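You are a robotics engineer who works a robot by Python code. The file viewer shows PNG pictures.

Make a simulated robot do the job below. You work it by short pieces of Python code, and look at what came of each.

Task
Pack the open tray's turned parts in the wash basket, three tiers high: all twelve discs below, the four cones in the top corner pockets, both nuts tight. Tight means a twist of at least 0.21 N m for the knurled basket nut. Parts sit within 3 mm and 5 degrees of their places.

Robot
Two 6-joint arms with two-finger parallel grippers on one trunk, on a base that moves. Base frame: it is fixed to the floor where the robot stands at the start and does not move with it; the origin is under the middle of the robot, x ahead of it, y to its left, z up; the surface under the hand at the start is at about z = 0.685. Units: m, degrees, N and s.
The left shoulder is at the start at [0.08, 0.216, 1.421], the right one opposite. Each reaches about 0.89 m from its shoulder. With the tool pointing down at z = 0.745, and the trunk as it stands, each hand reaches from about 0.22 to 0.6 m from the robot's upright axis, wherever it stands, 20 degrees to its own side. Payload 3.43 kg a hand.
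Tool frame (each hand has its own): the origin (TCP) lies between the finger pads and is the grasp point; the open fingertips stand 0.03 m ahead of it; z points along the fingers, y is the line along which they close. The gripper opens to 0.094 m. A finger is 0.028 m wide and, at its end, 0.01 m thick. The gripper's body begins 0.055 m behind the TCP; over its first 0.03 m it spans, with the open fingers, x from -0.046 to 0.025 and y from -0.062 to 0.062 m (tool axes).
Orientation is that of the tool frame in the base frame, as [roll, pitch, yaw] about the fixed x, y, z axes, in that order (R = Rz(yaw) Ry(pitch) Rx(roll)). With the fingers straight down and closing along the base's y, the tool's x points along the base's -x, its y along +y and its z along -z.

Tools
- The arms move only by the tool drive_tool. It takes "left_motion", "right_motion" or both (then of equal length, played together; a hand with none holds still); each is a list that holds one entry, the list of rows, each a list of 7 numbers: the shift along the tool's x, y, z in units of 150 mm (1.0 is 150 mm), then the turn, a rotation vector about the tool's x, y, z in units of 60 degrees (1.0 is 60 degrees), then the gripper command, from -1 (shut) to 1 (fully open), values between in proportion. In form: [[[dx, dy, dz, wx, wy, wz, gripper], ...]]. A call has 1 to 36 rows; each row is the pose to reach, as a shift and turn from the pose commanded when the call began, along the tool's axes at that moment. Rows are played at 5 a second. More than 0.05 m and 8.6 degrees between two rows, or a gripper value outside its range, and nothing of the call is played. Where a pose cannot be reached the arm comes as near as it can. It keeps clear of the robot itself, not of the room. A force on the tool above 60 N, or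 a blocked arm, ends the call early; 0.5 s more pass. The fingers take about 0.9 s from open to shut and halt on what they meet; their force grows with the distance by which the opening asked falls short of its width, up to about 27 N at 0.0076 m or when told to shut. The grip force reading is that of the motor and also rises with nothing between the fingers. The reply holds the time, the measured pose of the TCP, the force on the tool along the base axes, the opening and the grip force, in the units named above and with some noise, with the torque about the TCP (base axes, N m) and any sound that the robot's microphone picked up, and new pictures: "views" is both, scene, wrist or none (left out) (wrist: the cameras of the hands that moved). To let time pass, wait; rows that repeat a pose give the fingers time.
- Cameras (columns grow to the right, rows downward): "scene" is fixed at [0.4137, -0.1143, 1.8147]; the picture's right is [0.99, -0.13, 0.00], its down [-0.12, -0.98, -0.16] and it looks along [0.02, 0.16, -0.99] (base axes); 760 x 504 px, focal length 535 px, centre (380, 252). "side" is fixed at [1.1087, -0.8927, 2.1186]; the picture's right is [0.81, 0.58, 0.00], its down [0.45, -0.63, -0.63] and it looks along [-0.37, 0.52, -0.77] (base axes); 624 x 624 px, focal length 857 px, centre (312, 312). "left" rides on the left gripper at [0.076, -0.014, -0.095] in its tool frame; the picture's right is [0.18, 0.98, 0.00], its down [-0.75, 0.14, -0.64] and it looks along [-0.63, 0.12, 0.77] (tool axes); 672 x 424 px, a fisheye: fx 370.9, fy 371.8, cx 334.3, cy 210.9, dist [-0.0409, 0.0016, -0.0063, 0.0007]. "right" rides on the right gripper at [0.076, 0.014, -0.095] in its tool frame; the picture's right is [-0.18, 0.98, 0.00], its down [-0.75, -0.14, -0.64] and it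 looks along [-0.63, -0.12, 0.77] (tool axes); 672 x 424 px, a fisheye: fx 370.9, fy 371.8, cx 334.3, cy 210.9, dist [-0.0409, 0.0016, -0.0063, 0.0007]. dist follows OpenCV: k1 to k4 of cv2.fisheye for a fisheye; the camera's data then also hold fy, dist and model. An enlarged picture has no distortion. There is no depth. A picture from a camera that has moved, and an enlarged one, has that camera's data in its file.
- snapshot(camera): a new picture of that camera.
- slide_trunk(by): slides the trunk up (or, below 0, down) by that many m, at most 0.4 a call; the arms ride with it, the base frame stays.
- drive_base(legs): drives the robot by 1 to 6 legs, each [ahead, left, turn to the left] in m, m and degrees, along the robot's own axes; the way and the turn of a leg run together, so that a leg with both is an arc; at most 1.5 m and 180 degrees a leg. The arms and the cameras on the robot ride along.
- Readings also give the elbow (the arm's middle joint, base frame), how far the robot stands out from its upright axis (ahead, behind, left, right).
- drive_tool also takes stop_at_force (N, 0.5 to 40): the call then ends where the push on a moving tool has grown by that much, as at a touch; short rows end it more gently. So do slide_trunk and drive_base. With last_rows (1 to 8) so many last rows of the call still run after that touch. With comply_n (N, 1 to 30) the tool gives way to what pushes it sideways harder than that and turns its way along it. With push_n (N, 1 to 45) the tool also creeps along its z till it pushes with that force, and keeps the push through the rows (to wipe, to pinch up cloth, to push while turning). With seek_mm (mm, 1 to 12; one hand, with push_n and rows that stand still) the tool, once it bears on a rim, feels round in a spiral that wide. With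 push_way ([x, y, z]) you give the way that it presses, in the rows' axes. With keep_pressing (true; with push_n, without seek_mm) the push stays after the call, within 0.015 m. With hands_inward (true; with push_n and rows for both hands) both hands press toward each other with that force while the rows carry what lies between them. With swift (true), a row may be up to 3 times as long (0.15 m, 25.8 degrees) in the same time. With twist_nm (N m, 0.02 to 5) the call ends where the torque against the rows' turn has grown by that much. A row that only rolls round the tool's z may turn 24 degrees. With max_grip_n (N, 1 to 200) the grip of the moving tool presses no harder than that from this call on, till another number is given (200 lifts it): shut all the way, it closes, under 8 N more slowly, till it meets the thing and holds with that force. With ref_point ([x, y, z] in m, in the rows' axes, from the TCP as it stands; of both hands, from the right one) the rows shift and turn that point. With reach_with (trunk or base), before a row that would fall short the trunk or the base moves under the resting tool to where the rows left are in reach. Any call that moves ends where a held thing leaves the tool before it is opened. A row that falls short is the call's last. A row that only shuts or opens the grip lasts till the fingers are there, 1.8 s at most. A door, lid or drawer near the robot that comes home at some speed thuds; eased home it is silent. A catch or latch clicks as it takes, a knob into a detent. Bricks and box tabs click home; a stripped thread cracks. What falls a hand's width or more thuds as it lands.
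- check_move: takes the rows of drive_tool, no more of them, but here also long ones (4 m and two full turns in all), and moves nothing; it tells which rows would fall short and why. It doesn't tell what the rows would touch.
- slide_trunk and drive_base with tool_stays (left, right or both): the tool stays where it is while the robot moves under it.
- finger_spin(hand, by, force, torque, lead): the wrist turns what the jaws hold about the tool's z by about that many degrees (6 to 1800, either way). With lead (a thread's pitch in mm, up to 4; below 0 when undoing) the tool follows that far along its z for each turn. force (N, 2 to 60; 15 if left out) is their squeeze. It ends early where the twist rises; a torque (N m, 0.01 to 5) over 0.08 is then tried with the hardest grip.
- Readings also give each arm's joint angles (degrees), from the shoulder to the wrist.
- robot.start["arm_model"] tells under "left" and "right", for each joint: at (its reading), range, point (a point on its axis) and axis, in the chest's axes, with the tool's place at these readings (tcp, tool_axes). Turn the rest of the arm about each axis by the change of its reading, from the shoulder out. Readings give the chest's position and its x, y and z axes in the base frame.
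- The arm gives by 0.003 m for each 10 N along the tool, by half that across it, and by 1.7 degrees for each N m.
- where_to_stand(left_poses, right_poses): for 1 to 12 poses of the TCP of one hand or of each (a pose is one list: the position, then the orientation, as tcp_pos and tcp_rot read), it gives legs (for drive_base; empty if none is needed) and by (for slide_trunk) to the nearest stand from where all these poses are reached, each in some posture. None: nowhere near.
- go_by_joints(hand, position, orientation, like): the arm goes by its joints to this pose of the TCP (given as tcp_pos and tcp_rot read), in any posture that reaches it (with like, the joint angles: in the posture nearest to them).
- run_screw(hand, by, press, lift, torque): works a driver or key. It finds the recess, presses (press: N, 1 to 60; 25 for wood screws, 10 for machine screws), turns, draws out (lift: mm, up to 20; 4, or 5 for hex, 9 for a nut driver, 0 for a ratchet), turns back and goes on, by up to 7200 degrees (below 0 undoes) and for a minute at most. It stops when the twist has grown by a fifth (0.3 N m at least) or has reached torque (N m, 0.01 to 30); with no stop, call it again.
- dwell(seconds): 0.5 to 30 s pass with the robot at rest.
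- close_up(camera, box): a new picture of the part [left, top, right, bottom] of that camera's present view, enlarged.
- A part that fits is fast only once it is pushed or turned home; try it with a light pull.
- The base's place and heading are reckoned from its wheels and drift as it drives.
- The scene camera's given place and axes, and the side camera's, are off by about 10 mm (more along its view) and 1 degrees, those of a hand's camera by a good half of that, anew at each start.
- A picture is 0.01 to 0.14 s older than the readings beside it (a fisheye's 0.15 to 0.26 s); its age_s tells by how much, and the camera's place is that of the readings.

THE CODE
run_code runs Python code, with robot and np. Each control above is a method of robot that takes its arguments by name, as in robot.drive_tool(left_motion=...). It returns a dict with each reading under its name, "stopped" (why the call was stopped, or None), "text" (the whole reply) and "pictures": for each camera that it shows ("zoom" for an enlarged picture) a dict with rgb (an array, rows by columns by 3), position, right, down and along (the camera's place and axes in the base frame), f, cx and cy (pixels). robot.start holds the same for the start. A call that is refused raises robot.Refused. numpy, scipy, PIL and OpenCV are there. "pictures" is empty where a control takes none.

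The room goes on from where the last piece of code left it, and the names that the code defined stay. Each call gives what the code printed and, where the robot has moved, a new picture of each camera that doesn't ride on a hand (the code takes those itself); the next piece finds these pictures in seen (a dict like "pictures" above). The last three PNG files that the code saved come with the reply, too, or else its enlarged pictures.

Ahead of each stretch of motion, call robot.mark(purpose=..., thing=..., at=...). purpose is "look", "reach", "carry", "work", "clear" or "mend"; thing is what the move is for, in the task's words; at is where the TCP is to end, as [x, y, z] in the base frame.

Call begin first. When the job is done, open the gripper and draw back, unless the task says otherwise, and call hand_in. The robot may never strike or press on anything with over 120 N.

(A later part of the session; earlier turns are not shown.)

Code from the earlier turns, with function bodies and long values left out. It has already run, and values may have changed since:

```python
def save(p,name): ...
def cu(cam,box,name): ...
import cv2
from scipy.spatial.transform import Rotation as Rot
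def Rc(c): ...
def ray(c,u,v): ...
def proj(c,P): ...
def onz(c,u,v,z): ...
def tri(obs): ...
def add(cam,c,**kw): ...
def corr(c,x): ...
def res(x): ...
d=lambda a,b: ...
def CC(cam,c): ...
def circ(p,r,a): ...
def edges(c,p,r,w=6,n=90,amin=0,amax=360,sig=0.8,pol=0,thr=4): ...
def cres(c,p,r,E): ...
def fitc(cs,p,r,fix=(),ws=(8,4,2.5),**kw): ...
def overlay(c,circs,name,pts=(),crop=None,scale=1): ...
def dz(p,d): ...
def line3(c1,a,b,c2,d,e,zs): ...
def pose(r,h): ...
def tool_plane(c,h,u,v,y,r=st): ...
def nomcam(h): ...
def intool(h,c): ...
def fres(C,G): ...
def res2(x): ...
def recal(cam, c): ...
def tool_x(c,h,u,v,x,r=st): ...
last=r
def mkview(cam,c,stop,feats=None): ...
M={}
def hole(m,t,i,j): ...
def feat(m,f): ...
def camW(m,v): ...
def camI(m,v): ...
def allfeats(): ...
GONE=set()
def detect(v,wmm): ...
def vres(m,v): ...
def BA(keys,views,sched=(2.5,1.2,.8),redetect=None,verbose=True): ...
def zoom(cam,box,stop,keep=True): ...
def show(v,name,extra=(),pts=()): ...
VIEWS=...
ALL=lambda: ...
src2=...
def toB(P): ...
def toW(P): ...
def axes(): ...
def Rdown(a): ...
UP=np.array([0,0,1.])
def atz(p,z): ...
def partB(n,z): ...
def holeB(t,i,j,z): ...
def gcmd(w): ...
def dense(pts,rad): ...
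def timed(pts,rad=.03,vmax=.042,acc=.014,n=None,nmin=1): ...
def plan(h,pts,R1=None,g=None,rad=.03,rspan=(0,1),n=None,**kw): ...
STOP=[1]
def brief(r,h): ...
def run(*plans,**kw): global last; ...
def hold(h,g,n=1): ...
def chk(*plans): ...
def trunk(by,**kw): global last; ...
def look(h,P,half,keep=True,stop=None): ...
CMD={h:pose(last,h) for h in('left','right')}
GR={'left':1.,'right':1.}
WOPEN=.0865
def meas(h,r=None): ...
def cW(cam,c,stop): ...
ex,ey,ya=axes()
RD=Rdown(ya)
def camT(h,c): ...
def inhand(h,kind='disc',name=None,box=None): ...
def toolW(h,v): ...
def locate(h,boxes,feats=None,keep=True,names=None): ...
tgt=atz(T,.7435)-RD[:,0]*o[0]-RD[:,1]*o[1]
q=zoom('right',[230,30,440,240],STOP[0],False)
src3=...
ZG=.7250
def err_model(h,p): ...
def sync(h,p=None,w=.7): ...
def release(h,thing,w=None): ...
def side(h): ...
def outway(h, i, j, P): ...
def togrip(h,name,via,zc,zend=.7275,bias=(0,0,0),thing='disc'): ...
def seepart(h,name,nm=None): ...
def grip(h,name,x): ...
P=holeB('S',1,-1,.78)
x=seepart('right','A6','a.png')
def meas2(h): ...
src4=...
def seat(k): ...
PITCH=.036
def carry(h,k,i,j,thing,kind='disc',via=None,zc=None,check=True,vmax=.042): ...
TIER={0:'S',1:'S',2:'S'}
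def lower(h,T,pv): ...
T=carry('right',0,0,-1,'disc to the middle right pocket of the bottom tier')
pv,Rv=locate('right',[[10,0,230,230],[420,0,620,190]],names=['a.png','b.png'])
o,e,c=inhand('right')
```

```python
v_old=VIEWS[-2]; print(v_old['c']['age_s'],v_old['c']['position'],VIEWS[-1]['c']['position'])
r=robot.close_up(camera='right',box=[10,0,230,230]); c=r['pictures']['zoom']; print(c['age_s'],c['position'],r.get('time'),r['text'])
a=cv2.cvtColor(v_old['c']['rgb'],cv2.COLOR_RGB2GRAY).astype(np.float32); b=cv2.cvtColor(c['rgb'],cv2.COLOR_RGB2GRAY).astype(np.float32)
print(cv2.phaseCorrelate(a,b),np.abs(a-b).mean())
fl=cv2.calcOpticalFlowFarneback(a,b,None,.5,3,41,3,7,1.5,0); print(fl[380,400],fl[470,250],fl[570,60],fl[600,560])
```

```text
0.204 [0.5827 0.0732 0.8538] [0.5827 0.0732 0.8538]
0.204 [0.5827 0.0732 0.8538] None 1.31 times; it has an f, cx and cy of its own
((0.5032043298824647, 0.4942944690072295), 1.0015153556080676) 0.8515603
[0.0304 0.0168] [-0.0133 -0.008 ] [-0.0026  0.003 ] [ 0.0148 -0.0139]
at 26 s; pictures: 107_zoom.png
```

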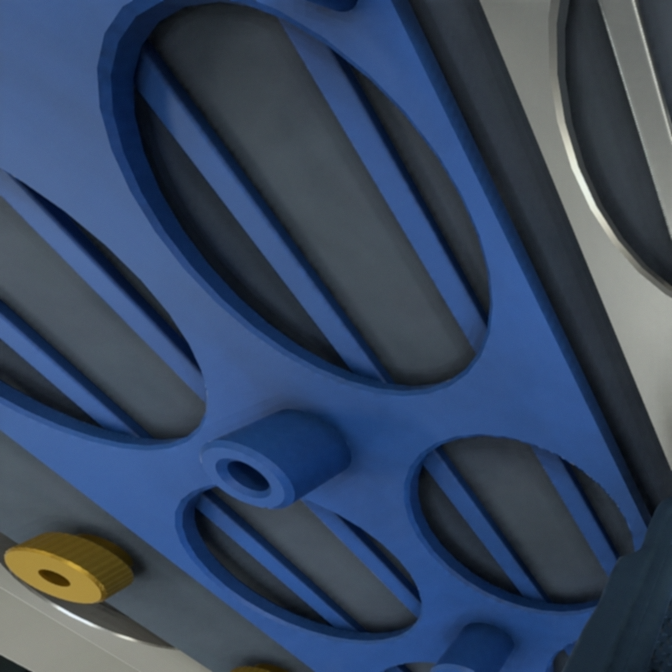

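```python
src2b=src2[src2.index('def timed'):src2.index('def plan')].replace("for i in range(len(v)-2,-1,-1): v[i]=min(v[i],np.sqrt(v[i+1]**2+2*acc*ds[i]))","for i in range(len(v)-2,-1,-1): v[i]=min(v[i],np.sqrt(v[i+1]**2+2*(acc if S[-1]-S[i]>.005 else min(acc,.0025))*ds[i]))").replace("v[0]=v[-1]=.002","v[0]=.002; v[-1]=.0003")
exec(src2b)
def mm(h): return (meas(h)[0]+meas2(h)[0])/2
def sync(h,p=None,w=.7):
    m=mm(h) if p is None else p
    CMD[h]=(CMD[h][0]+w*(m-CMD[h][0]),CMD[h][1])
ZG=.7253
r=lower('right',T,pv); print(mm('right'))
assert abs(mm('right')[2]-seat(0))<.002
release('right','disc in the middle right pocket')
P=holeB('S',0,-1,.78)
togrip('right','B7',outway('right',0,-1,P),.782,zend=.727)
x=seepart('right','B7','a.png'); print(mm('right'),partB('B7',M['disc'][0])-RD@x)
```

```text
right t=27.9 pos [0.6613, 0.0647, 0.7447] rot [180.0, 0.0, -175.0] F [0.2, 0.9, -0.4] T [0.0, 0.01, 0.03] w 0.0755 gf 27.3 H 1.266 q [-20.8, 22.2, 0.0, 75.5, 0.0, -97.6, 20.9] | stopped: None | ["right joints allow a turn about the tool's z of: [150.0, -190.0]"]
   err mm [1.  0.2 1. ] rows 6
[0.6617 0.0642 0.7442]
right t=28.9 pos [0.6603, 0.0645, 0.7446] rot [180.0, 0.0, -175.0] F [-0.6, -0.6, -1.2] T [0.01, 0.01, -0.01] w 0.0864 gf 0.1 H 1.266 q [-20.8, 22.1, 0.0, 75.4, 0.0, -97.5, 20.9] | stopped: None | ["right joints allow a turn about the tool's z of: [150.0, -190.0]"]
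   err mm [0.  0.  0.9] rows 1
right t=32.2 pos [0.4828, -0.1761, 0.7261] rot [180.0, -0.1, -175.0] F [-0.6, 0.4, -0.2] T [0.0, -0.01, -0.05] w 0.0864 gf 0.1 H 1.266 q [10.7, -14.4, 0.0, 115.4, 0.0, -101.1, -10.6] | stopped: None | ["right joints allow a turn about the tool's z of: [180.0, -160.0]"]
   err mm [-1.  -1.1 -0.9] rows 15
part in tool mm [-1.9  1.2 19.1] expected [-0.7  0.4 17.9] 0.24 87
[ 0.4828 -0.1756  0.7248] [ 0.482  -0.1763  0.7266]
at 32 s; pictures: scene, side, a.png
```

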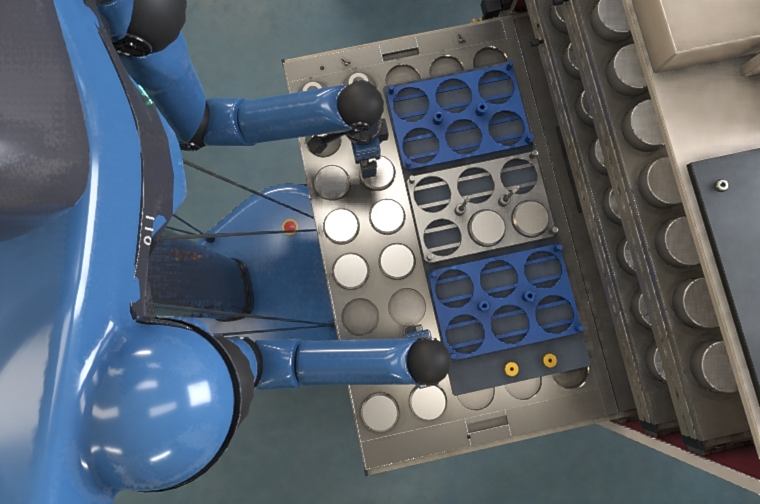

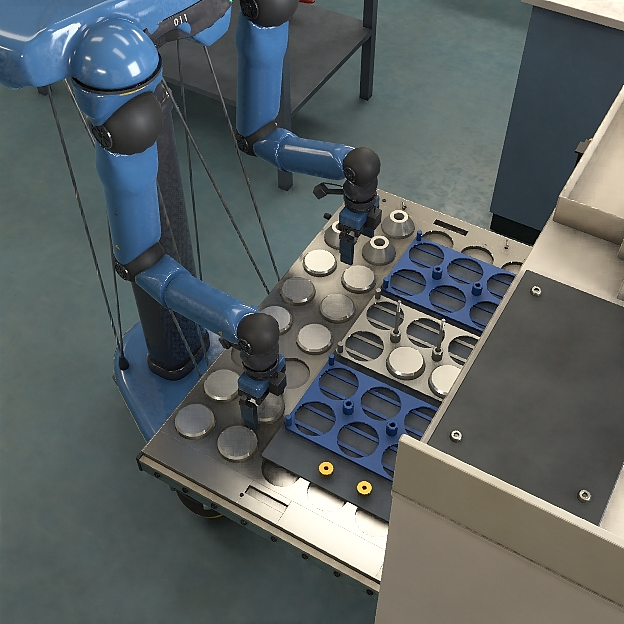

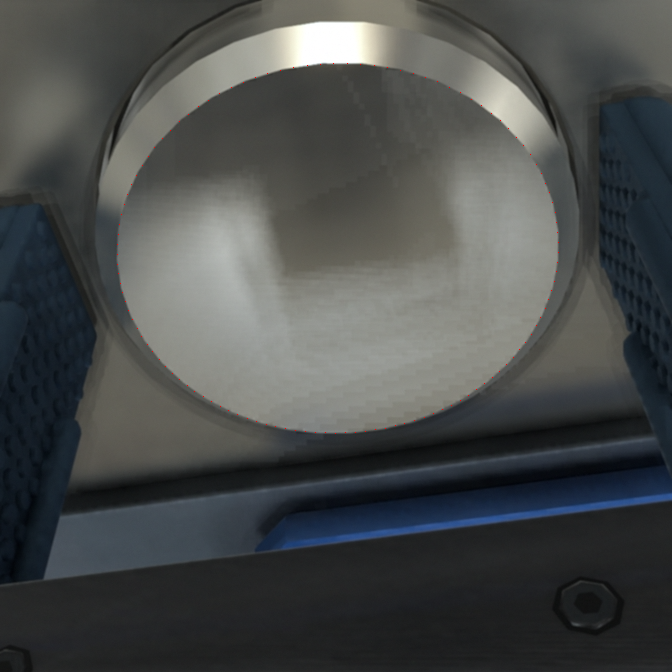

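```python
def grip(h,name,x):
    kind='cone' if name[1] in '12' else 'disc'
    p,R=CMD[h]; want=np.array([0,0,ZG-M[kind][0]]); d=x-want; d[2]*=.7
    rows=[[*map(float,d/.15),0,0,0,GR[h]]]+[[*map(float,d/.15),0,0,0,-1.]]
    r=run(dict(h=h,rows=rows,P=np.array([p+R@d]),R=R,g=-1)); GONE.add(name)
    CMD[h]=(partB(name,ZG),R)
    assert .072<r[h+'_width']<.077 and r[h+'_grip_force']>20, 'grip'
    return r
GONE.add(('S',0,-1))
grip('right','B7',x)
T=carry('right',0,-1,-1,'disc to the near right pocket of the bottom tier')
pv,Rv=locate('right',[[10,0,230,230],[420,0,620,190]],names=['a.png','b.png'])
print(pv,mm('right'),CMD['right'][0]); o,e,c=inhand('right')
```

```text
right t=34.3 pos [0.4863, -0.1749, 0.7251] rot [180.0, 0.0, -174.9] F [-1.1, 0.7, 3.7] T [0.23, 0.05, -0.04] w 0.0753 gf 26.9 H 1.266 q [10.4, -13.9, 0.0, 114.9, 0.0, -101.0, -10.3] | stopped: None | ["right joints allow a turn about the tool's z of: [180.0, -160.0]"]
   err mm [ 1.4 -0.9  0.6] rows 2
in hand mm [ 1.6 -0.1 17.3] 0.19 88
every row is in reach
right t=37.3 pos [0.5702, 0.0577, 0.7575] rot [180.0, 0.0, -174.9] F [0.1, -0.3, -3.1] T [-0.01, -0.01, 0.0] w 0.0753 gf 27.2 H 1.266 q [-25.5, 8.8, 0.0, 96.8, 0.0, -105.6, 25.5] | stopped: None | ["right joints allow a turn about the tool's z of: [140.0, -190.0]"]
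   err mm [ 1.9  1.1 -1.2] rows 14
vis-meas mm [-0.  -0.5  1.1] pn [ 0.1  0.1 -0. ] sd [0.2 0.2 0.2] [(3, 0.35), (1, 0.3)]
[0.5702 0.0572 0.7586] [0.5702 0.0574 0.758 ] [0.5683 0.0566 0.7587]
in hand mm [ 1.5 -0.1 17.4] 0.21 83
at 37 s; pictures: scene, side, a.png, b.png
```

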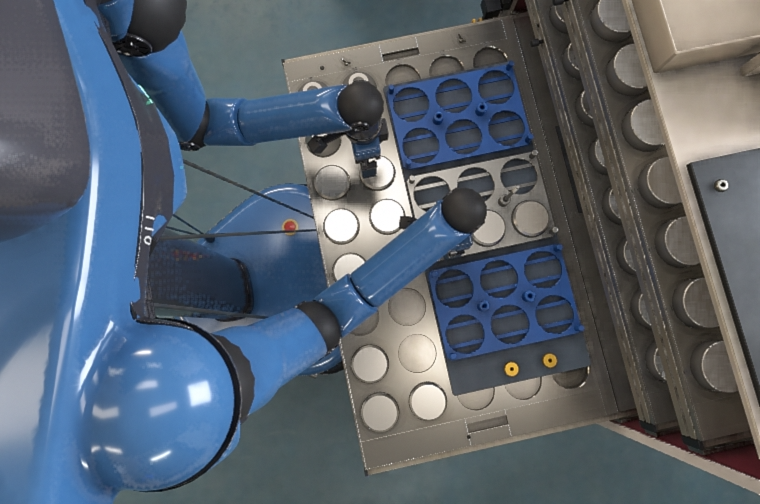

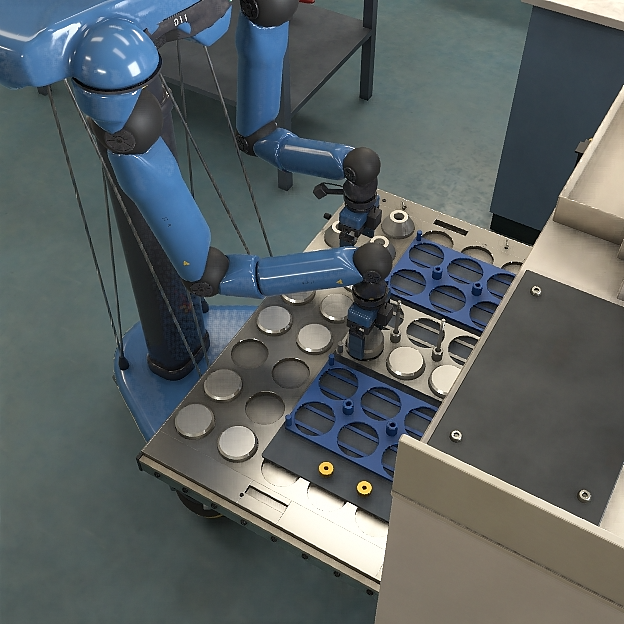

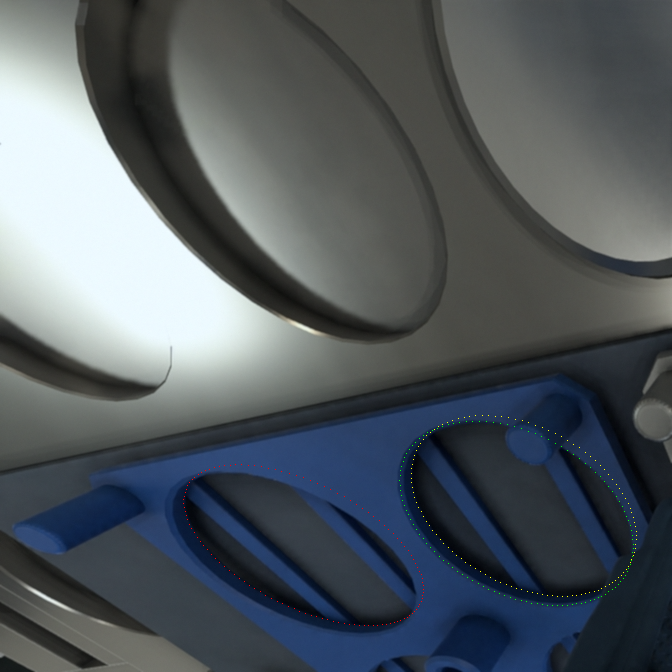

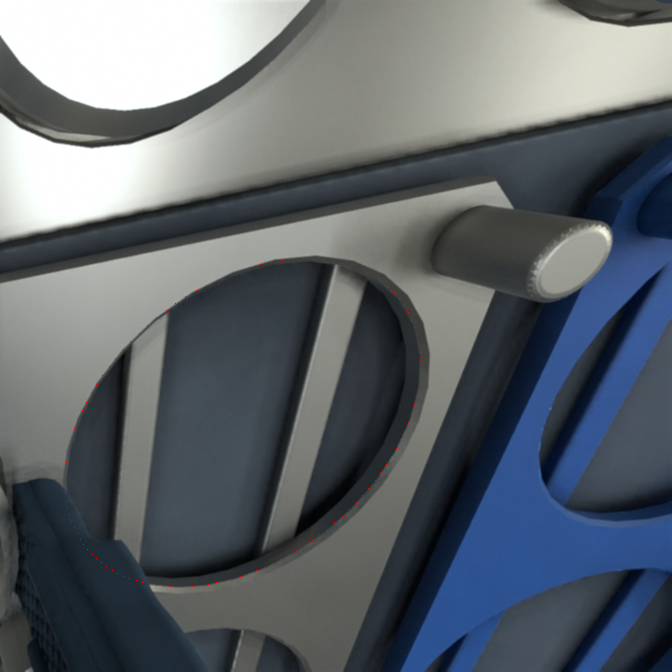

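```python
ZG=.7260
r=lower('right',T,pv); print(mm('right'))
assert abs(mm('right')[2]-seat(0))<.002
release('right','disc in the near right pocket'); GONE.add(('S',-1,-1))
def pad(p,before,after):
    q=dict(p); q['rows']=[[0,0,0,0,0,0,float(GR[p['h']])]]*before+p['rows']+[p['rows'][-1]]*after; return q
def both(pa,pb,delay):
    n=max(len(pa['rows']),len(pb['rows'])+delay); return pad(pa,0,n-len(pa['rows'])),pad(pb,delay,n-delay-len(pb['rows']))
CMD['left']=(np.array([0.4257,0.2432,0.7905]),Rdown(np.radians(4.7)))
pr=plan('right',[atz(CMD['right'][0],.785),partB('B8',.785)],RD,rad=[(.012,.025)])
pl=plan('left',[partB('B5',.775),partB('B5',.7285)],RD,g=gcmd(WOPEN),rad=[(.04,.02)],rspan=(0,.7))
pr,pl=both(pr,pl,4)
robot.mark(purpose='reach',thing='disc',at=partB('B5',ZG).tolist())
r=run(pr,pl); sync('left'); sync('right')
x=seepart('left','B5','a.png'); print(mm('left'),partB('B5',M['disc'][0])-RD@x)
```

```text
right t=38.7 pos [0.569, 0.0566, 0.7454] rot [180.0, -0.1, -174.9] F [-0.4, -1.6, 2.9] T [-0.09, 0.23, 0.01] w 0.0753 gf 26.8 H 1.266 q [-25.6, 8.2, 0.0, 95.1, 0.0, -103.4, 25.6] | stopped: None | ["right joints allow a turn about the tool's z of: [140.0, -190.0]"]
   err mm [ 0.7 -0.   1.7] rows 6
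[0.5681 0.0568 0.7455]
right t=39.9 pos [0.5693, 0.0566, 0.7451] rot [180.0, -0.1, -174.9] F [-0.7, 0.2, 0.9] T [0.01, -0.01, 0.03] w 0.0864 gf 0.0 H 1.266 q [-25.6, 8.2, 0.0, 95.0, 0.0, -103.4, 25.6] | stopped: None | ["right joints allow a turn about the tool's z of: [140.0, -190.0]"]
   err mm [ 1.  -0.   1.4] rows 1
right t=43.5 pos [0.4932, -0.2727, 0.7822] rot [180.0, -0.1, -174.9] F [0.4, 0.0, -0.3] T [0.02, 0.02, -0.02] w 0.0864 gf 0.1 H 1.266 q [29.2, -7.2, 0.0, 119.3, -0.1, -112.2, -29.2] | stopped: None | ["left joints allow a turn about the tool's z of: [220.0, -120.0]", "right joints allow a turn about the tool's z of: [200.0, -140.0]"]
   err mm [ 1.5  0.1 -2.8] rows 16
left t=43.5 pos [0.4669, 0.0199, 0.7285] rot [180.0, 0.0, -175.3] F [-0.2, -0.1, 0.2] T [0.0, 0.01, -0.02] w 0.0861 gf 0.1 H 1.266 q [-47.4, 4.8, 0.0, 96.4, 0.0, -101.1, 47.0] | stopped: None | ["left joints allow a turn about the tool's z of: [220.0, -120.0]", "right joints allow a turn about the tool's z of: [200.0, -140.0]"]
   err mm [ 0.2 -0.2  0. ] rows 16
part in tool mm [-0.2  0.6 20.7] expected [ 0.5  0.5 20.7] 0.17 90
[0.4674 0.0194 0.7281] [0.4665 0.0195 0.7283]
at 44 s; pictures: scene, side, a.png
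```

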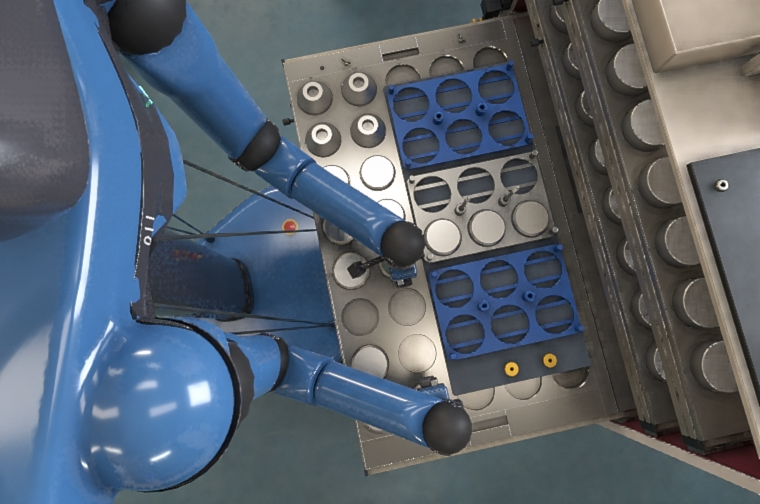

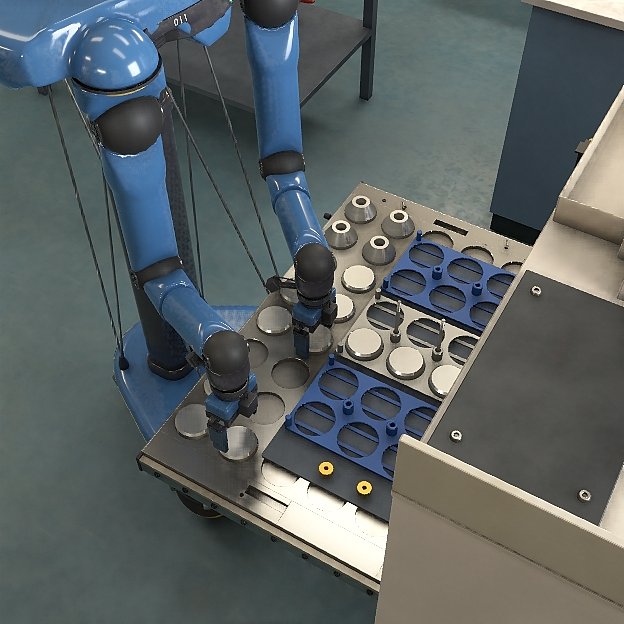

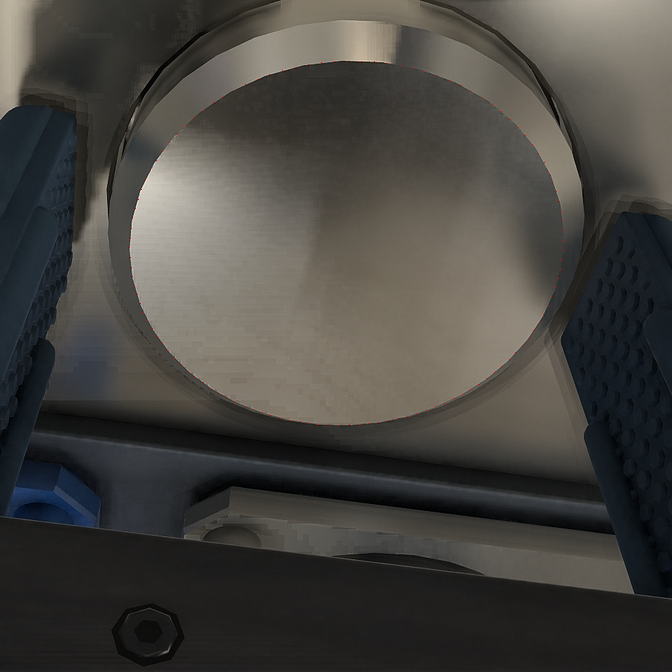

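```python
def uv(u,v,z):
    c=toB(np.r_[M['S'][:2],z]); return c+ex*u+ey*v
grip('left','B5',x)
T=carry('left',0,1,1,'disc to the far left pocket of the bottom tier',via=[uv(-.115,.085,.79),uv(.083,.09,.79)])
LB=[[460,0,672,230],[60,0,250,190]]
pv,Rv=locate('left',LB,names=['a.png','b.png'])
print(pv,mm('left'),CMD['left'][0]); o,e,c=inhand('left',name='c.png')
```

```text
left t=45.1 pos [0.4666, 0.0212, 0.7266] rot [180.0, 0.0, -175.3] F [0.3, 0.1, 1.6] T [-0.01, 0.0, 0.0] w 0.0751 gf 26.5 H 1.266 q [-47.4, 4.6, 0.0, 96.2, 0.0, -100.9, 46.9] | stopped: None | ["left joints allow a turn about the tool's z of: [220.0, -120.0]"]
   err mm [-0.8  1.  -0.1] rows 2
in hand mm [-0.4 -0.  19.1] 0.17 86
every row is in reach
left t=49.4 pos [0.7462, 0.1684, 0.7577] rot [180.0, 0.0, -175.3] F [0.2, 0.2, -2.7] T [0.02, 0.01, 0.0] w 0.0751 gf 27.1 H 1.265 q [-16.3, 39.6, 0.0, 48.6, 0.0, -88.2, 15.8] | stopped: None | ["left joints allow a turn about the tool's z of: [180.0, -150.0]"]
   err mm [-1.3  1.2 -1. ] rows 19
vis-meas mm [ 0.6 -1.2  1.1] pn [ 0.1 -0.4 -0.2] sd [0.2 0.2 0.2] [(6, 0.43)]
[0.7468 0.1672 0.7588] [0.7468 0.1678 0.7583] [0.7475 0.1672 0.7587]
in hand mm [-0.5 -0.  19.1] 0.16 88
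at 49 s; pictures: scene, side, a.png, b.png, c.png
```

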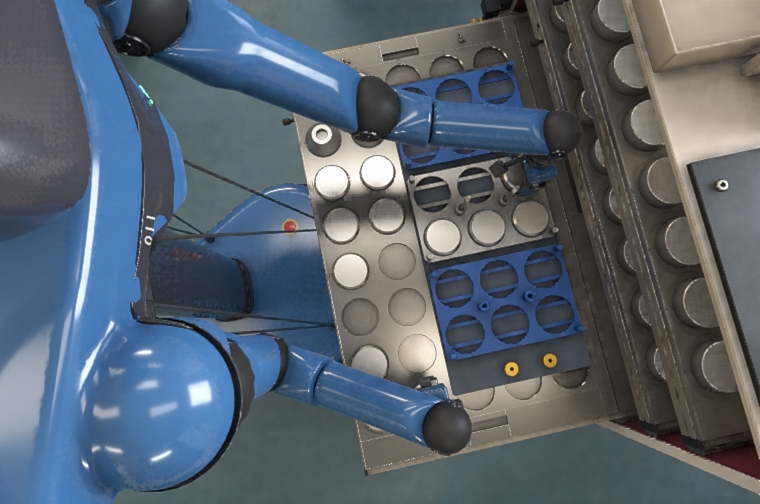

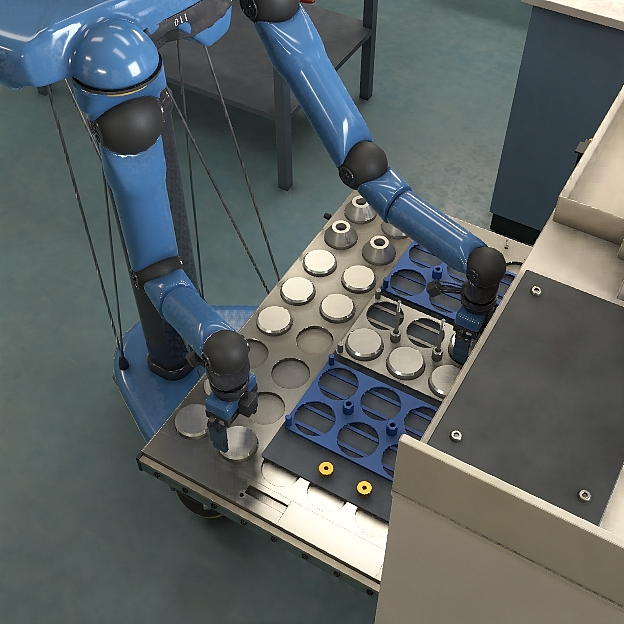

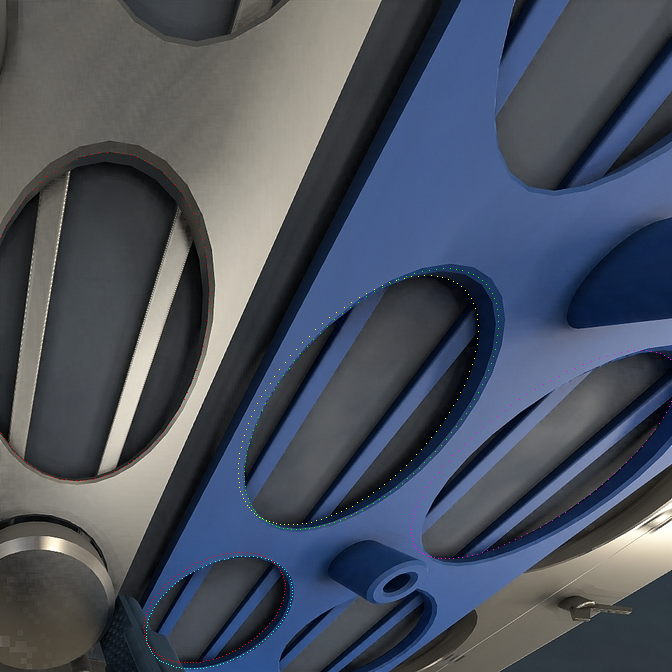

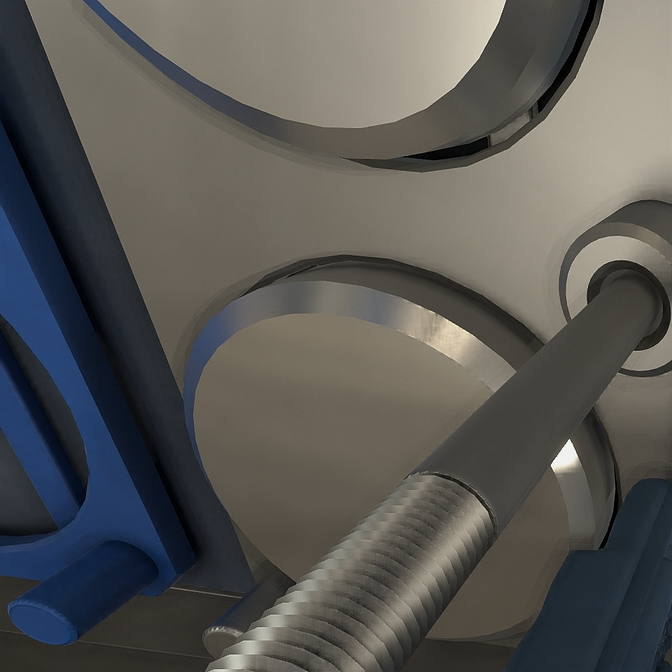

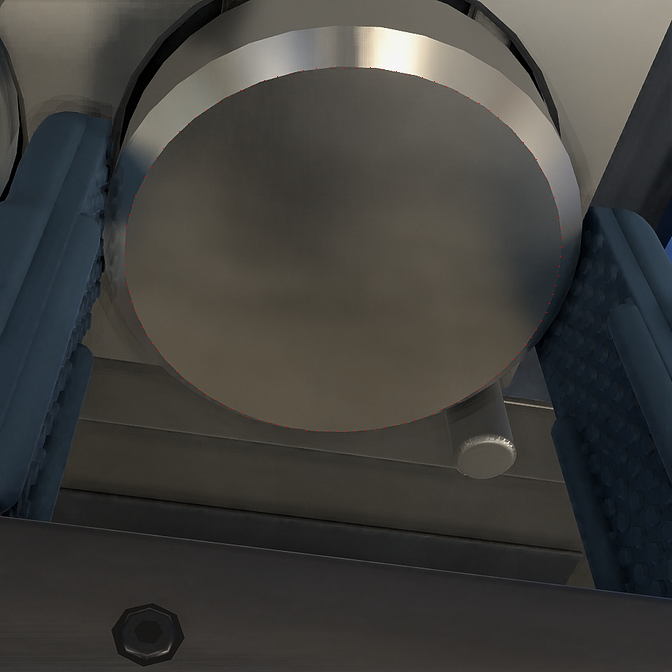

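```python
src5='''
HGT={'disc':.022,'cone':.0449}
def carry(h,k,i,j,thing,kind='disc',via=None,zc=None,check=True,vmax=.042,z0=.79,**kw):
    o,e,c=inhand(h,kind)
    assert e<.6 and np.abs(o[:2]).max()<.004
    T=holeB(TIER[k],i,j,BARS[k]+HGT[kind]+o[2])-RD[:,0]*o[0]-RD[:,1]*o[1]
    robot.mark(purpose='carry',thing=thing,at=T.tolist())
    zc=zc or .791+k*PITCH; p0=CMD[h][0]
    via=[atz(q,zc) for q in outway(h,i,j,T)] if via is None else via
    pts=[atz(p0,min(zc,z0))]+via+[atz(T,zc),T+UP*.014]
    p=plan(h,pts,RD,g=-1,rad=[(.02,.03)]+[.04]*len(via)+[(.02,.012)],vmax=vmax)
    if check:
        t=robot.check_move(**{h+'_motion':[p['rows']]})['text']
        assert t.startswith('every row is in reach'),t
    r=run(p,**kw); assert not r['stopped']; return T
BARS={0:.7053,1:.7053+.036,2:.7053+.072}
BOX={'right':[[10,0,230,230],[420,0,620,190]],'left':[[460,20,660,230],[60,0,250,190]]}
def place(h,T,k,i,j,thing,pv=None,feats=None):
    if pv is None:
        pv,Rv=locate(h,BOX[h],feats=feats); m=mm(h)
        assert np.abs(pv-m).max()<.0025,(pv,m)
        pv=.7*pv+.3*m
    r=lower(h,T,pv); m=mm(h); print('seat dz mm',round((m[2]-T[2])*1e3,1),'xy',((m-T)[:2]*1e3).round(1))
    assert not r['stopped'] and m[2]-T[2]<.0022 and r[h+'_force'][2]>-1.6, 'not seated'
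    release(h,thing); GONE.add((TIER[k],i,j))
'''
exec(src5)
T[2]=BARS[0]+.022+o[2]
place('left',T,0,1,1,'disc in the far left pocket',pv=pv)
togrip('left','A5',[uv(.083,.09,.78),uv(-.115,.085,.78)],.782,zend=.7275)
x=seepart('left','A5','a.png')
grip('left','A5',x)
T=carry('left',0,0,1,'disc to the middle left pocket of the bottom tier',via=[uv(-.115,.085,.79),uv(-.012,.09,.79)])
pv,Rv=locate('left',BOX['left'],names=['b.png','c.png']); print(pv,mm('left'),T)
```

```text
left t=50.5 pos [0.7495, 0.1684, 0.7466] rot [180.0, 0.0, -175.3] F [0.6, -1.0, -0.3] T [0.07, 0.05, -0.02] w 0.0751 gf 27.0 H 1.265 q [-16.2, 40.7, 0.0, 44.5, 0.0, -85.2, 15.8] | stopped: None | ["left joints allow a turn about the tool's z of: [180.0, -150.0]"]
   err mm [2.  1.2 1.2] rows 5
seat dz mm -0.3 xy [2.6 1.2]
left t=51.3 pos [0.7481, 0.1688, 0.7449] rot [179.9, -0.2, -175.3] F [-0.4, -0.1, 0.2] T [-0.01, 0.01, 0.0] w 0.0862 gf 0.1 H 1.265 q [-16.2, 40.8, 0.0, 43.9, 0.0, -84.8, 15.8] | stopped: None | ["left joints allow a turn about the tool's z of: [180.0, -150.0]"]
   err mm [ 0.6  1.6 -0.5] rows 1
Traceback (most recent call last):
  File "code38", line 31, in <module>
    togrip('left','A5',[uv(.083,.09,.78),uv(-.115,.085,.78)],.782,zend=.7275)
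    ~~~~~~^^^^^^^^^^^^^^^^^^^^^^^^^^^^^^^^^^^^^^^^^^^^^^^^^^^^^^^^^^^^^^^^^^^
Refused: Expecting ',' delimiter: line 1 column 200001 (char 200000)
at 51 s; pictures: scene, side
```

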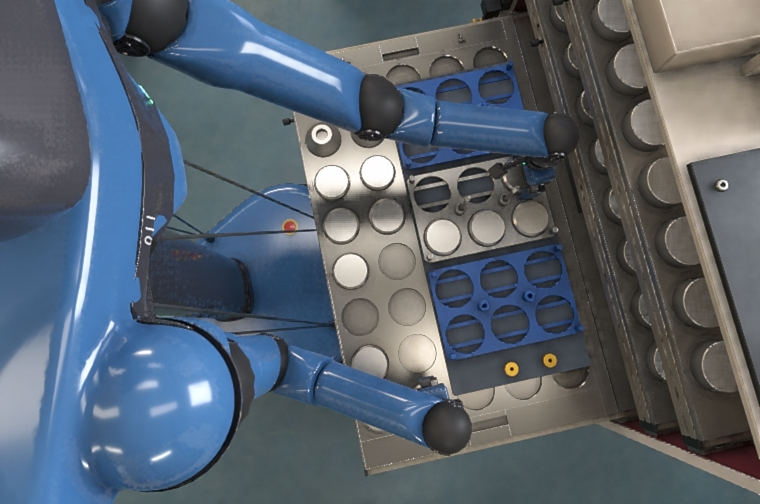

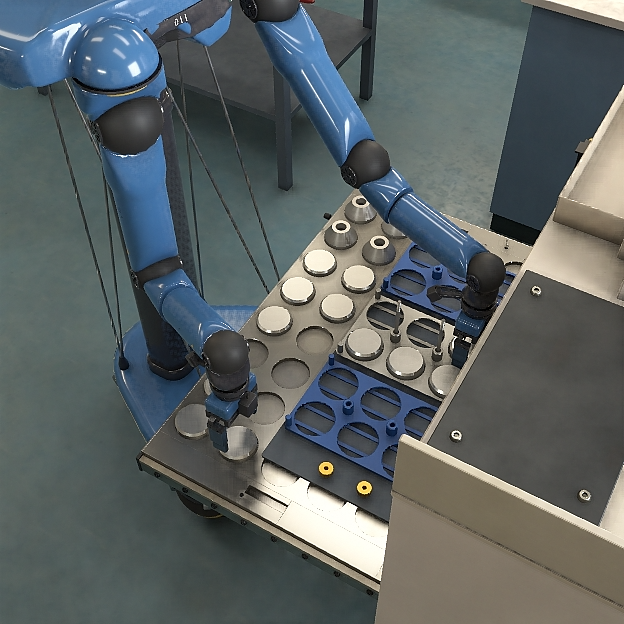

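```python
_dense=dense
def dense(pts,rad):
    D=_dense(pts,rad); ds=np.linalg.norm(np.diff(D,axis=0),axis=1); k=np.r_[True,ds>1e-7]; D=D[k]
    if len(D)<2: return D
    S=np.r_[0,np.cumsum(np.linalg.norm(np.diff(D,axis=0),axis=1))]; s=np.linspace(0,S[-1],max(int(S[-1]/.0008),1)+1)
    return np.stack([np.interp(s,S,D[:,i]) for i in range(3)],1)
_plan=plan
def plan(*a,**k):
    p=_plan(*a,**k); assert len(p['rows'])<=36,len(p['rows']); return p
p=plan('left',[atz(CMD['left'][0],.782),uv(.083,.09,.782),uv(-.115,.085,.782),partB('A5',.775),partB('A5',.7275)],RD,rad=[(.012,.025),.04,.04,(.04,.02)])
c0=uv(0,0,0); print(np.c_[(p['P']-c0)@ex,(p['P']-c0)@ey,p['P'][:,2]])
togrip('left','A5',[uv(.083,.09,.78),uv(-.115,.085,.78)],.782,zend=.7275)
x=seepart('left','A5','a.png')
grip('left','A5',x)
T=carry('left',0,0,1,'disc to the middle left pocket of the bottom tier',via=[uv(-.115,.085,.79),uv(-.012,.09,.79)])
pv,Rv=locate('left',BOX['left'],names=['b.png','c.png']); print(pv,mm('left'),T)
```

```text
[[ 0.0955  0.0482  0.7538]
 [ 0.0955  0.0484  0.772 ]
 [ 0.0923  0.0589  0.781 ]
 [ 0.0839  0.0782  0.782 ]
 [ 0.062   0.0879  0.782 ]
 [ 0.0253  0.0885  0.782 ]
 [-0.0157  0.0875  0.782 ]
 [-0.0567  0.0865  0.782 ]
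 [-0.0971  0.0833  0.7819]
 [-0.1326  0.0681  0.7813]
 [-0.164   0.0419  0.7801]
 [-0.1948  0.0148  0.7789]
 [-0.2255 -0.0123  0.7778]
 [-0.2563 -0.0393  0.7766]
 [-0.2817 -0.0617  0.774 ]
 [-0.2952 -0.0736  0.764 ]
 [-0.2972 -0.0753  0.7458]
 [-0.2972 -0.0753  0.7329]
 [-0.2972 -0.0753  0.729 ]
 [-0.2972 -0.0753  0.7275]]
left t=55.0 pos [0.3667, 0.013, 0.7632] rot [179.8, 0.1, -175.3] F [0.6, 0.3, 0.3] T [0.01, -0.01, 0.0] w 0.0862 gf 0.1 H 1.265 q [-60.2, -3.9, 0.0, 112.5, -0.2, -108.7, 59.7] | stopped: None | ["left hand out of reach, approached as far as the arm can: row 17 (row 17: the arm would meet the robot's body; short by 0.017 m and 0.0 degrees)", "left joints allow a turn about the tool's z of: [230.0, -110.0]"]
   err mm [-0.9  1.5 35.7] rows 20
part in tool mm [ 1.4 -2.2 51.2] expected [ 0.2 -0.9 44.9] 0.42 27
left t=56.2 pos [0.3691, 0.0154, 0.7438] rot [179.8, -0.1, -175.3] F [-0.1, 0.3, -0.8] T [0.01, 0.03, -0.04] w 0.0000 gf 19.8 H 1.265 q [-59.9, -4.3, 0.0, 109.3, 0.0, -105.2, 59.5] | stopped: None | ["left joints allow a turn about the tool's z of: [230.0, -110.0]"]
   err mm [1.5 3.9 9.9] rows 2
Traceback (most recent call last):
  File "code39", line 15, in <module>
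    grip('left','A5',x)
    ~~~~^^^^^^^^^^^^^^^
  File "code35", line 8, in grip
    assert .072<r[h+'_width']<.077 and r[h+'_grip_force']>20, 'grip'
           ^^^^^^^^^^^^^^^^^^^^^^^^^^^^^^^^^^^^^^^^^^^^^^^^^
AssertionError: grip
at 56 s; pictures: scene, side, a.png
```

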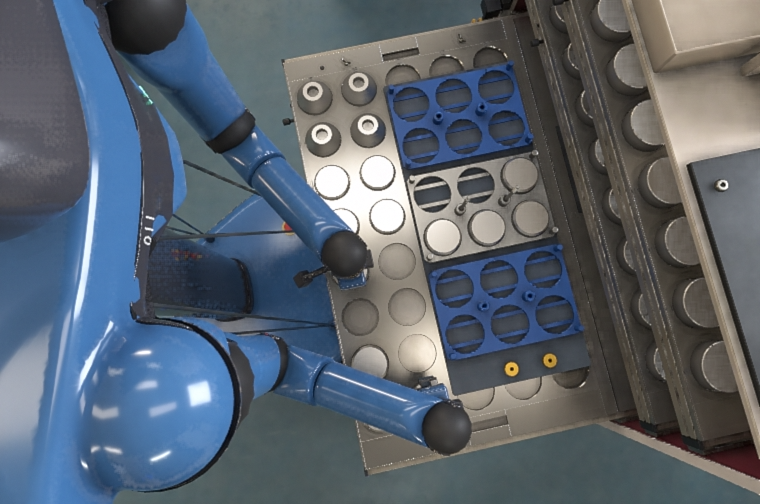

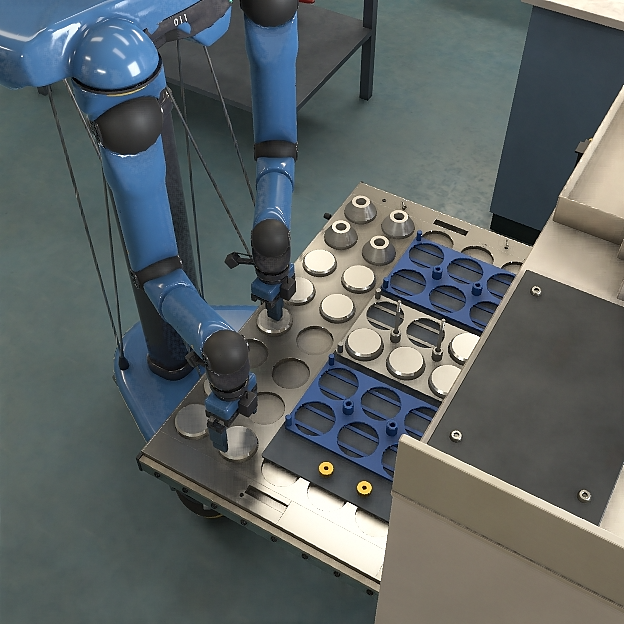

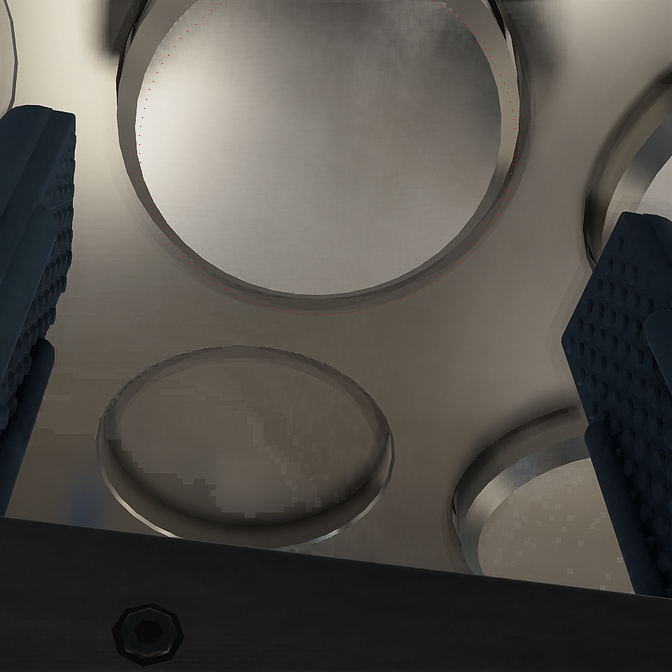

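```python
GONE.discard('A5')
CMD['left']=(mm('left'),Rdown(np.radians(4.7))); print(CMD['left'][0])
def long(h,pts,R=None):
    p0,R0=CMD[h]; rv=np.zeros(3) if R is None else Rot.from_matrix(R0.T@R).as_rotvec()
    rows=[[*map(float,R0.T@(p-p0)/.15),*map(float,np.degrees(rv)/60),0.] for p in pts]
    print(h,robot.check_move(**{h+'_motion':[rows]})['text'])
long('left',[partB('A5',.735),partB('A5',.726)])
for n in('A4','A3','B4','B3','A2','A1','B1','B2'): print(n,end=' '); long('left',[partB(n,.77),partB(n,.726)])
for n in('A7','A8','B8'): print(n,end=' '); long('right',[partB(n,.77),partB(n,.726)])
print(last['left_elbow'])
```

```text
[0.3693 0.0144 0.7442]
left left hand would fall short: row 1, 2 (row 1: the arm would meet the robot's body; short by 0.008 m and 0.0 degrees; no clear posture reaches the last pose from here; it does with the base -0.071 m ahead and 0.071 to the left; it does with the tool turned by [-15.0, -1.0, 0.0] degrees about the base axes; with reach_with the robot looks for a place from which the rows are in reach)
A4 left every row is in reach
A3 left every row is in reach
B4 left every row is in reach
B3 left every row is in reach
A2 left every row is in reach
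A1 left left hand would fall short: row 1, 2 (row 1: the arm would meet the robot's body; short by 0.055 m and 0.0 degrees; no clear posture reaches the last pose from here; it does with the base 0.0 m ahead and 0.1 to the left; it does with the tool turned by [-1.0, 15.0, 0.0] degrees about the base axes; with reach_with the robot looks for a place from which the rows are in reach)
B1 left every row is in reach
B2 left every row is in reach
A7 right right hand would fall short: row 1, 2 (row 1: the arm would meet the robot's body; short by 0.031 m and 0.0 degrees; another posture of the arm reaches the last pose; with reach_with the robot looks for a place from which the rows are in reach)
A8 right right hand would fall short: row 1, 2 (row 1: the arm would meet the robot's body; short by 0.042 m and 0.0 degrees; the last pose is in reach with the trunk moved by 0.2 m; with reach_with the robot looks for a place from which the rows are in reach)
B8 right every row is in reach
[0.1886, 0.2716, 0.9018]
at 56 s; pictures: scene, side
```

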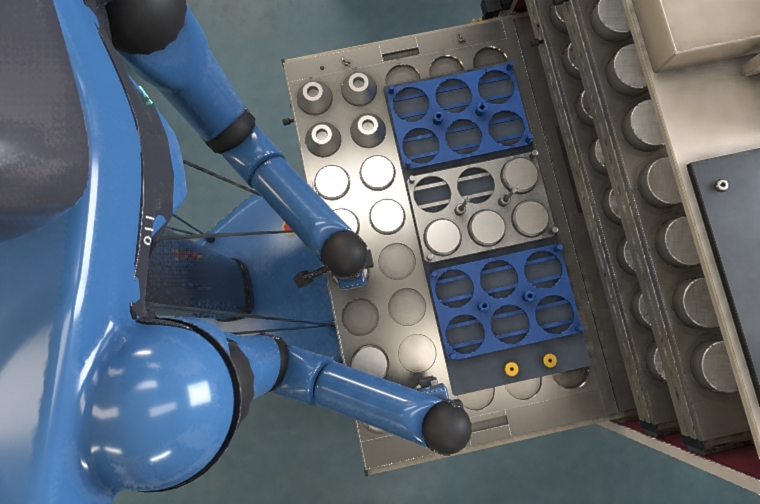

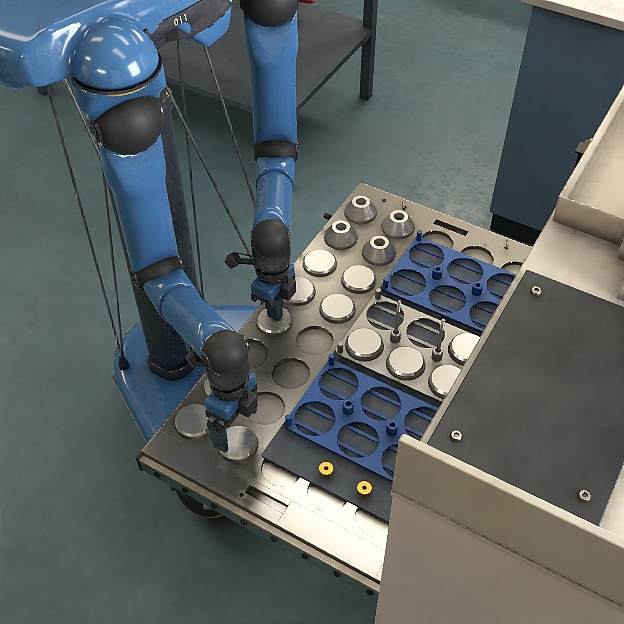

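```python
_run=run
def run(*plans,check=True,**kw):
    if check and any(np.abs(np.array(p['rows'])[:,:6]).max()>0 for p in plans):
        t=robot.check_move(**{p['h']+'_motion':[p['rows']] for p in plans})['text']
        assert t.startswith('every row is in reach'),t
    r=_run(*plans,**kw); assert 'out of reach' not in r['text'],'fell short'
    return r
robot.mark(purpose='mend',thing='disc (missed grasp: take the neighbouring one)',at=partB('A4',ZG).tolist())
p0=CMD['left'][0]
r=run(plan('left',[atz(p0,.756)+ey*.02,partB('A4',.756),partB('A4',.7275)],RD,g=gcmd(WOPEN),rad=[.01,(.025,.012)],vmax=.025)); sync('left')
x=seepart('left','A4','a.png'); print(mm('left'))
assert abs(r['left_width']-WOPEN)<.002 and x[2]<.024
grip('left','A4',x)
T=carry('left',0,0,1,'disc to the middle left pocket of the bottom tier',via=[uv(-.115,.085,.79),uv(-.012,.09,.79)])
pv,Rv=locate('left',BOX['left'],names=['b.png','c.png']); print(pv,mm('left'),T)
```

```text
left t=58.1 pos [0.3566, 0.1081, 0.7274] rot [-179.9, -0.2, -175.1] F [0.1, -0.1, -0.2] T [-0.01, -0.03, 0.0] w 0.0865 gf 0.0 H 1.265 q [-49.3, -17.4, 0.0, 118.1, 0.2, -100.8, 49.1] | stopped: None | ["left joints allow a turn about the tool's z of: [220.0, -120.0]"]
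   err mm [-2.5 -1.1 -0.1] rows 9
part in tool mm [-1.7  1.3 21.7] expected [-1.3  1.2 19.7] 0.2 90
[0.3574 0.1074 0.7272]
left t=59.6 pos [0.359, 0.1079, 0.7257] rot [-180.0, -0.2, -175.2] F [-0.6, 1.1, 1.2] T [-0.01, -0.01, 0.0] w 0.0747 gf 26.8 H 1.266 q [-48.7, -17.3, 0.0, 117.7, 0.2, -100.5, 48.5] | stopped: None | ["left joints allow a turn about the tool's z of: [220.0, -120.0]"]
   err mm [-0.5 -1.4  0.7] rows 2
in hand mm [ 0.2 -0.  17.4] 0.21 87
left t=63.3 pos [0.6536, 0.1589, 0.7609] rot [-180.0, -0.2, -175.2] F [0.6, 0.1, -2.8] T [0.0, -0.03, -0.01] w 0.0747 gf 26.6 H 1.266 q [-19.4, 21.9, 0.0, 78.6, 0.1, -100.7, 19.2] | stopped: None | ["left joints allow a turn about the tool's z of: [190.0, -150.0]"]
   err mm [ 0.1 -0.3  2.2] rows 17
vis-meas mm [ 1.3 -1.2  0.2] pn [ 0.4  0.1 -0.2] sd [0.3 0.2 0.3] [(4, 0.34)]
[0.6549 0.1577 0.7611] [0.6543 0.1581 0.7609] [0.6535 0.1592 0.7447]
at 63 s; pictures: scene, side, a.png, b.png, c.png
```

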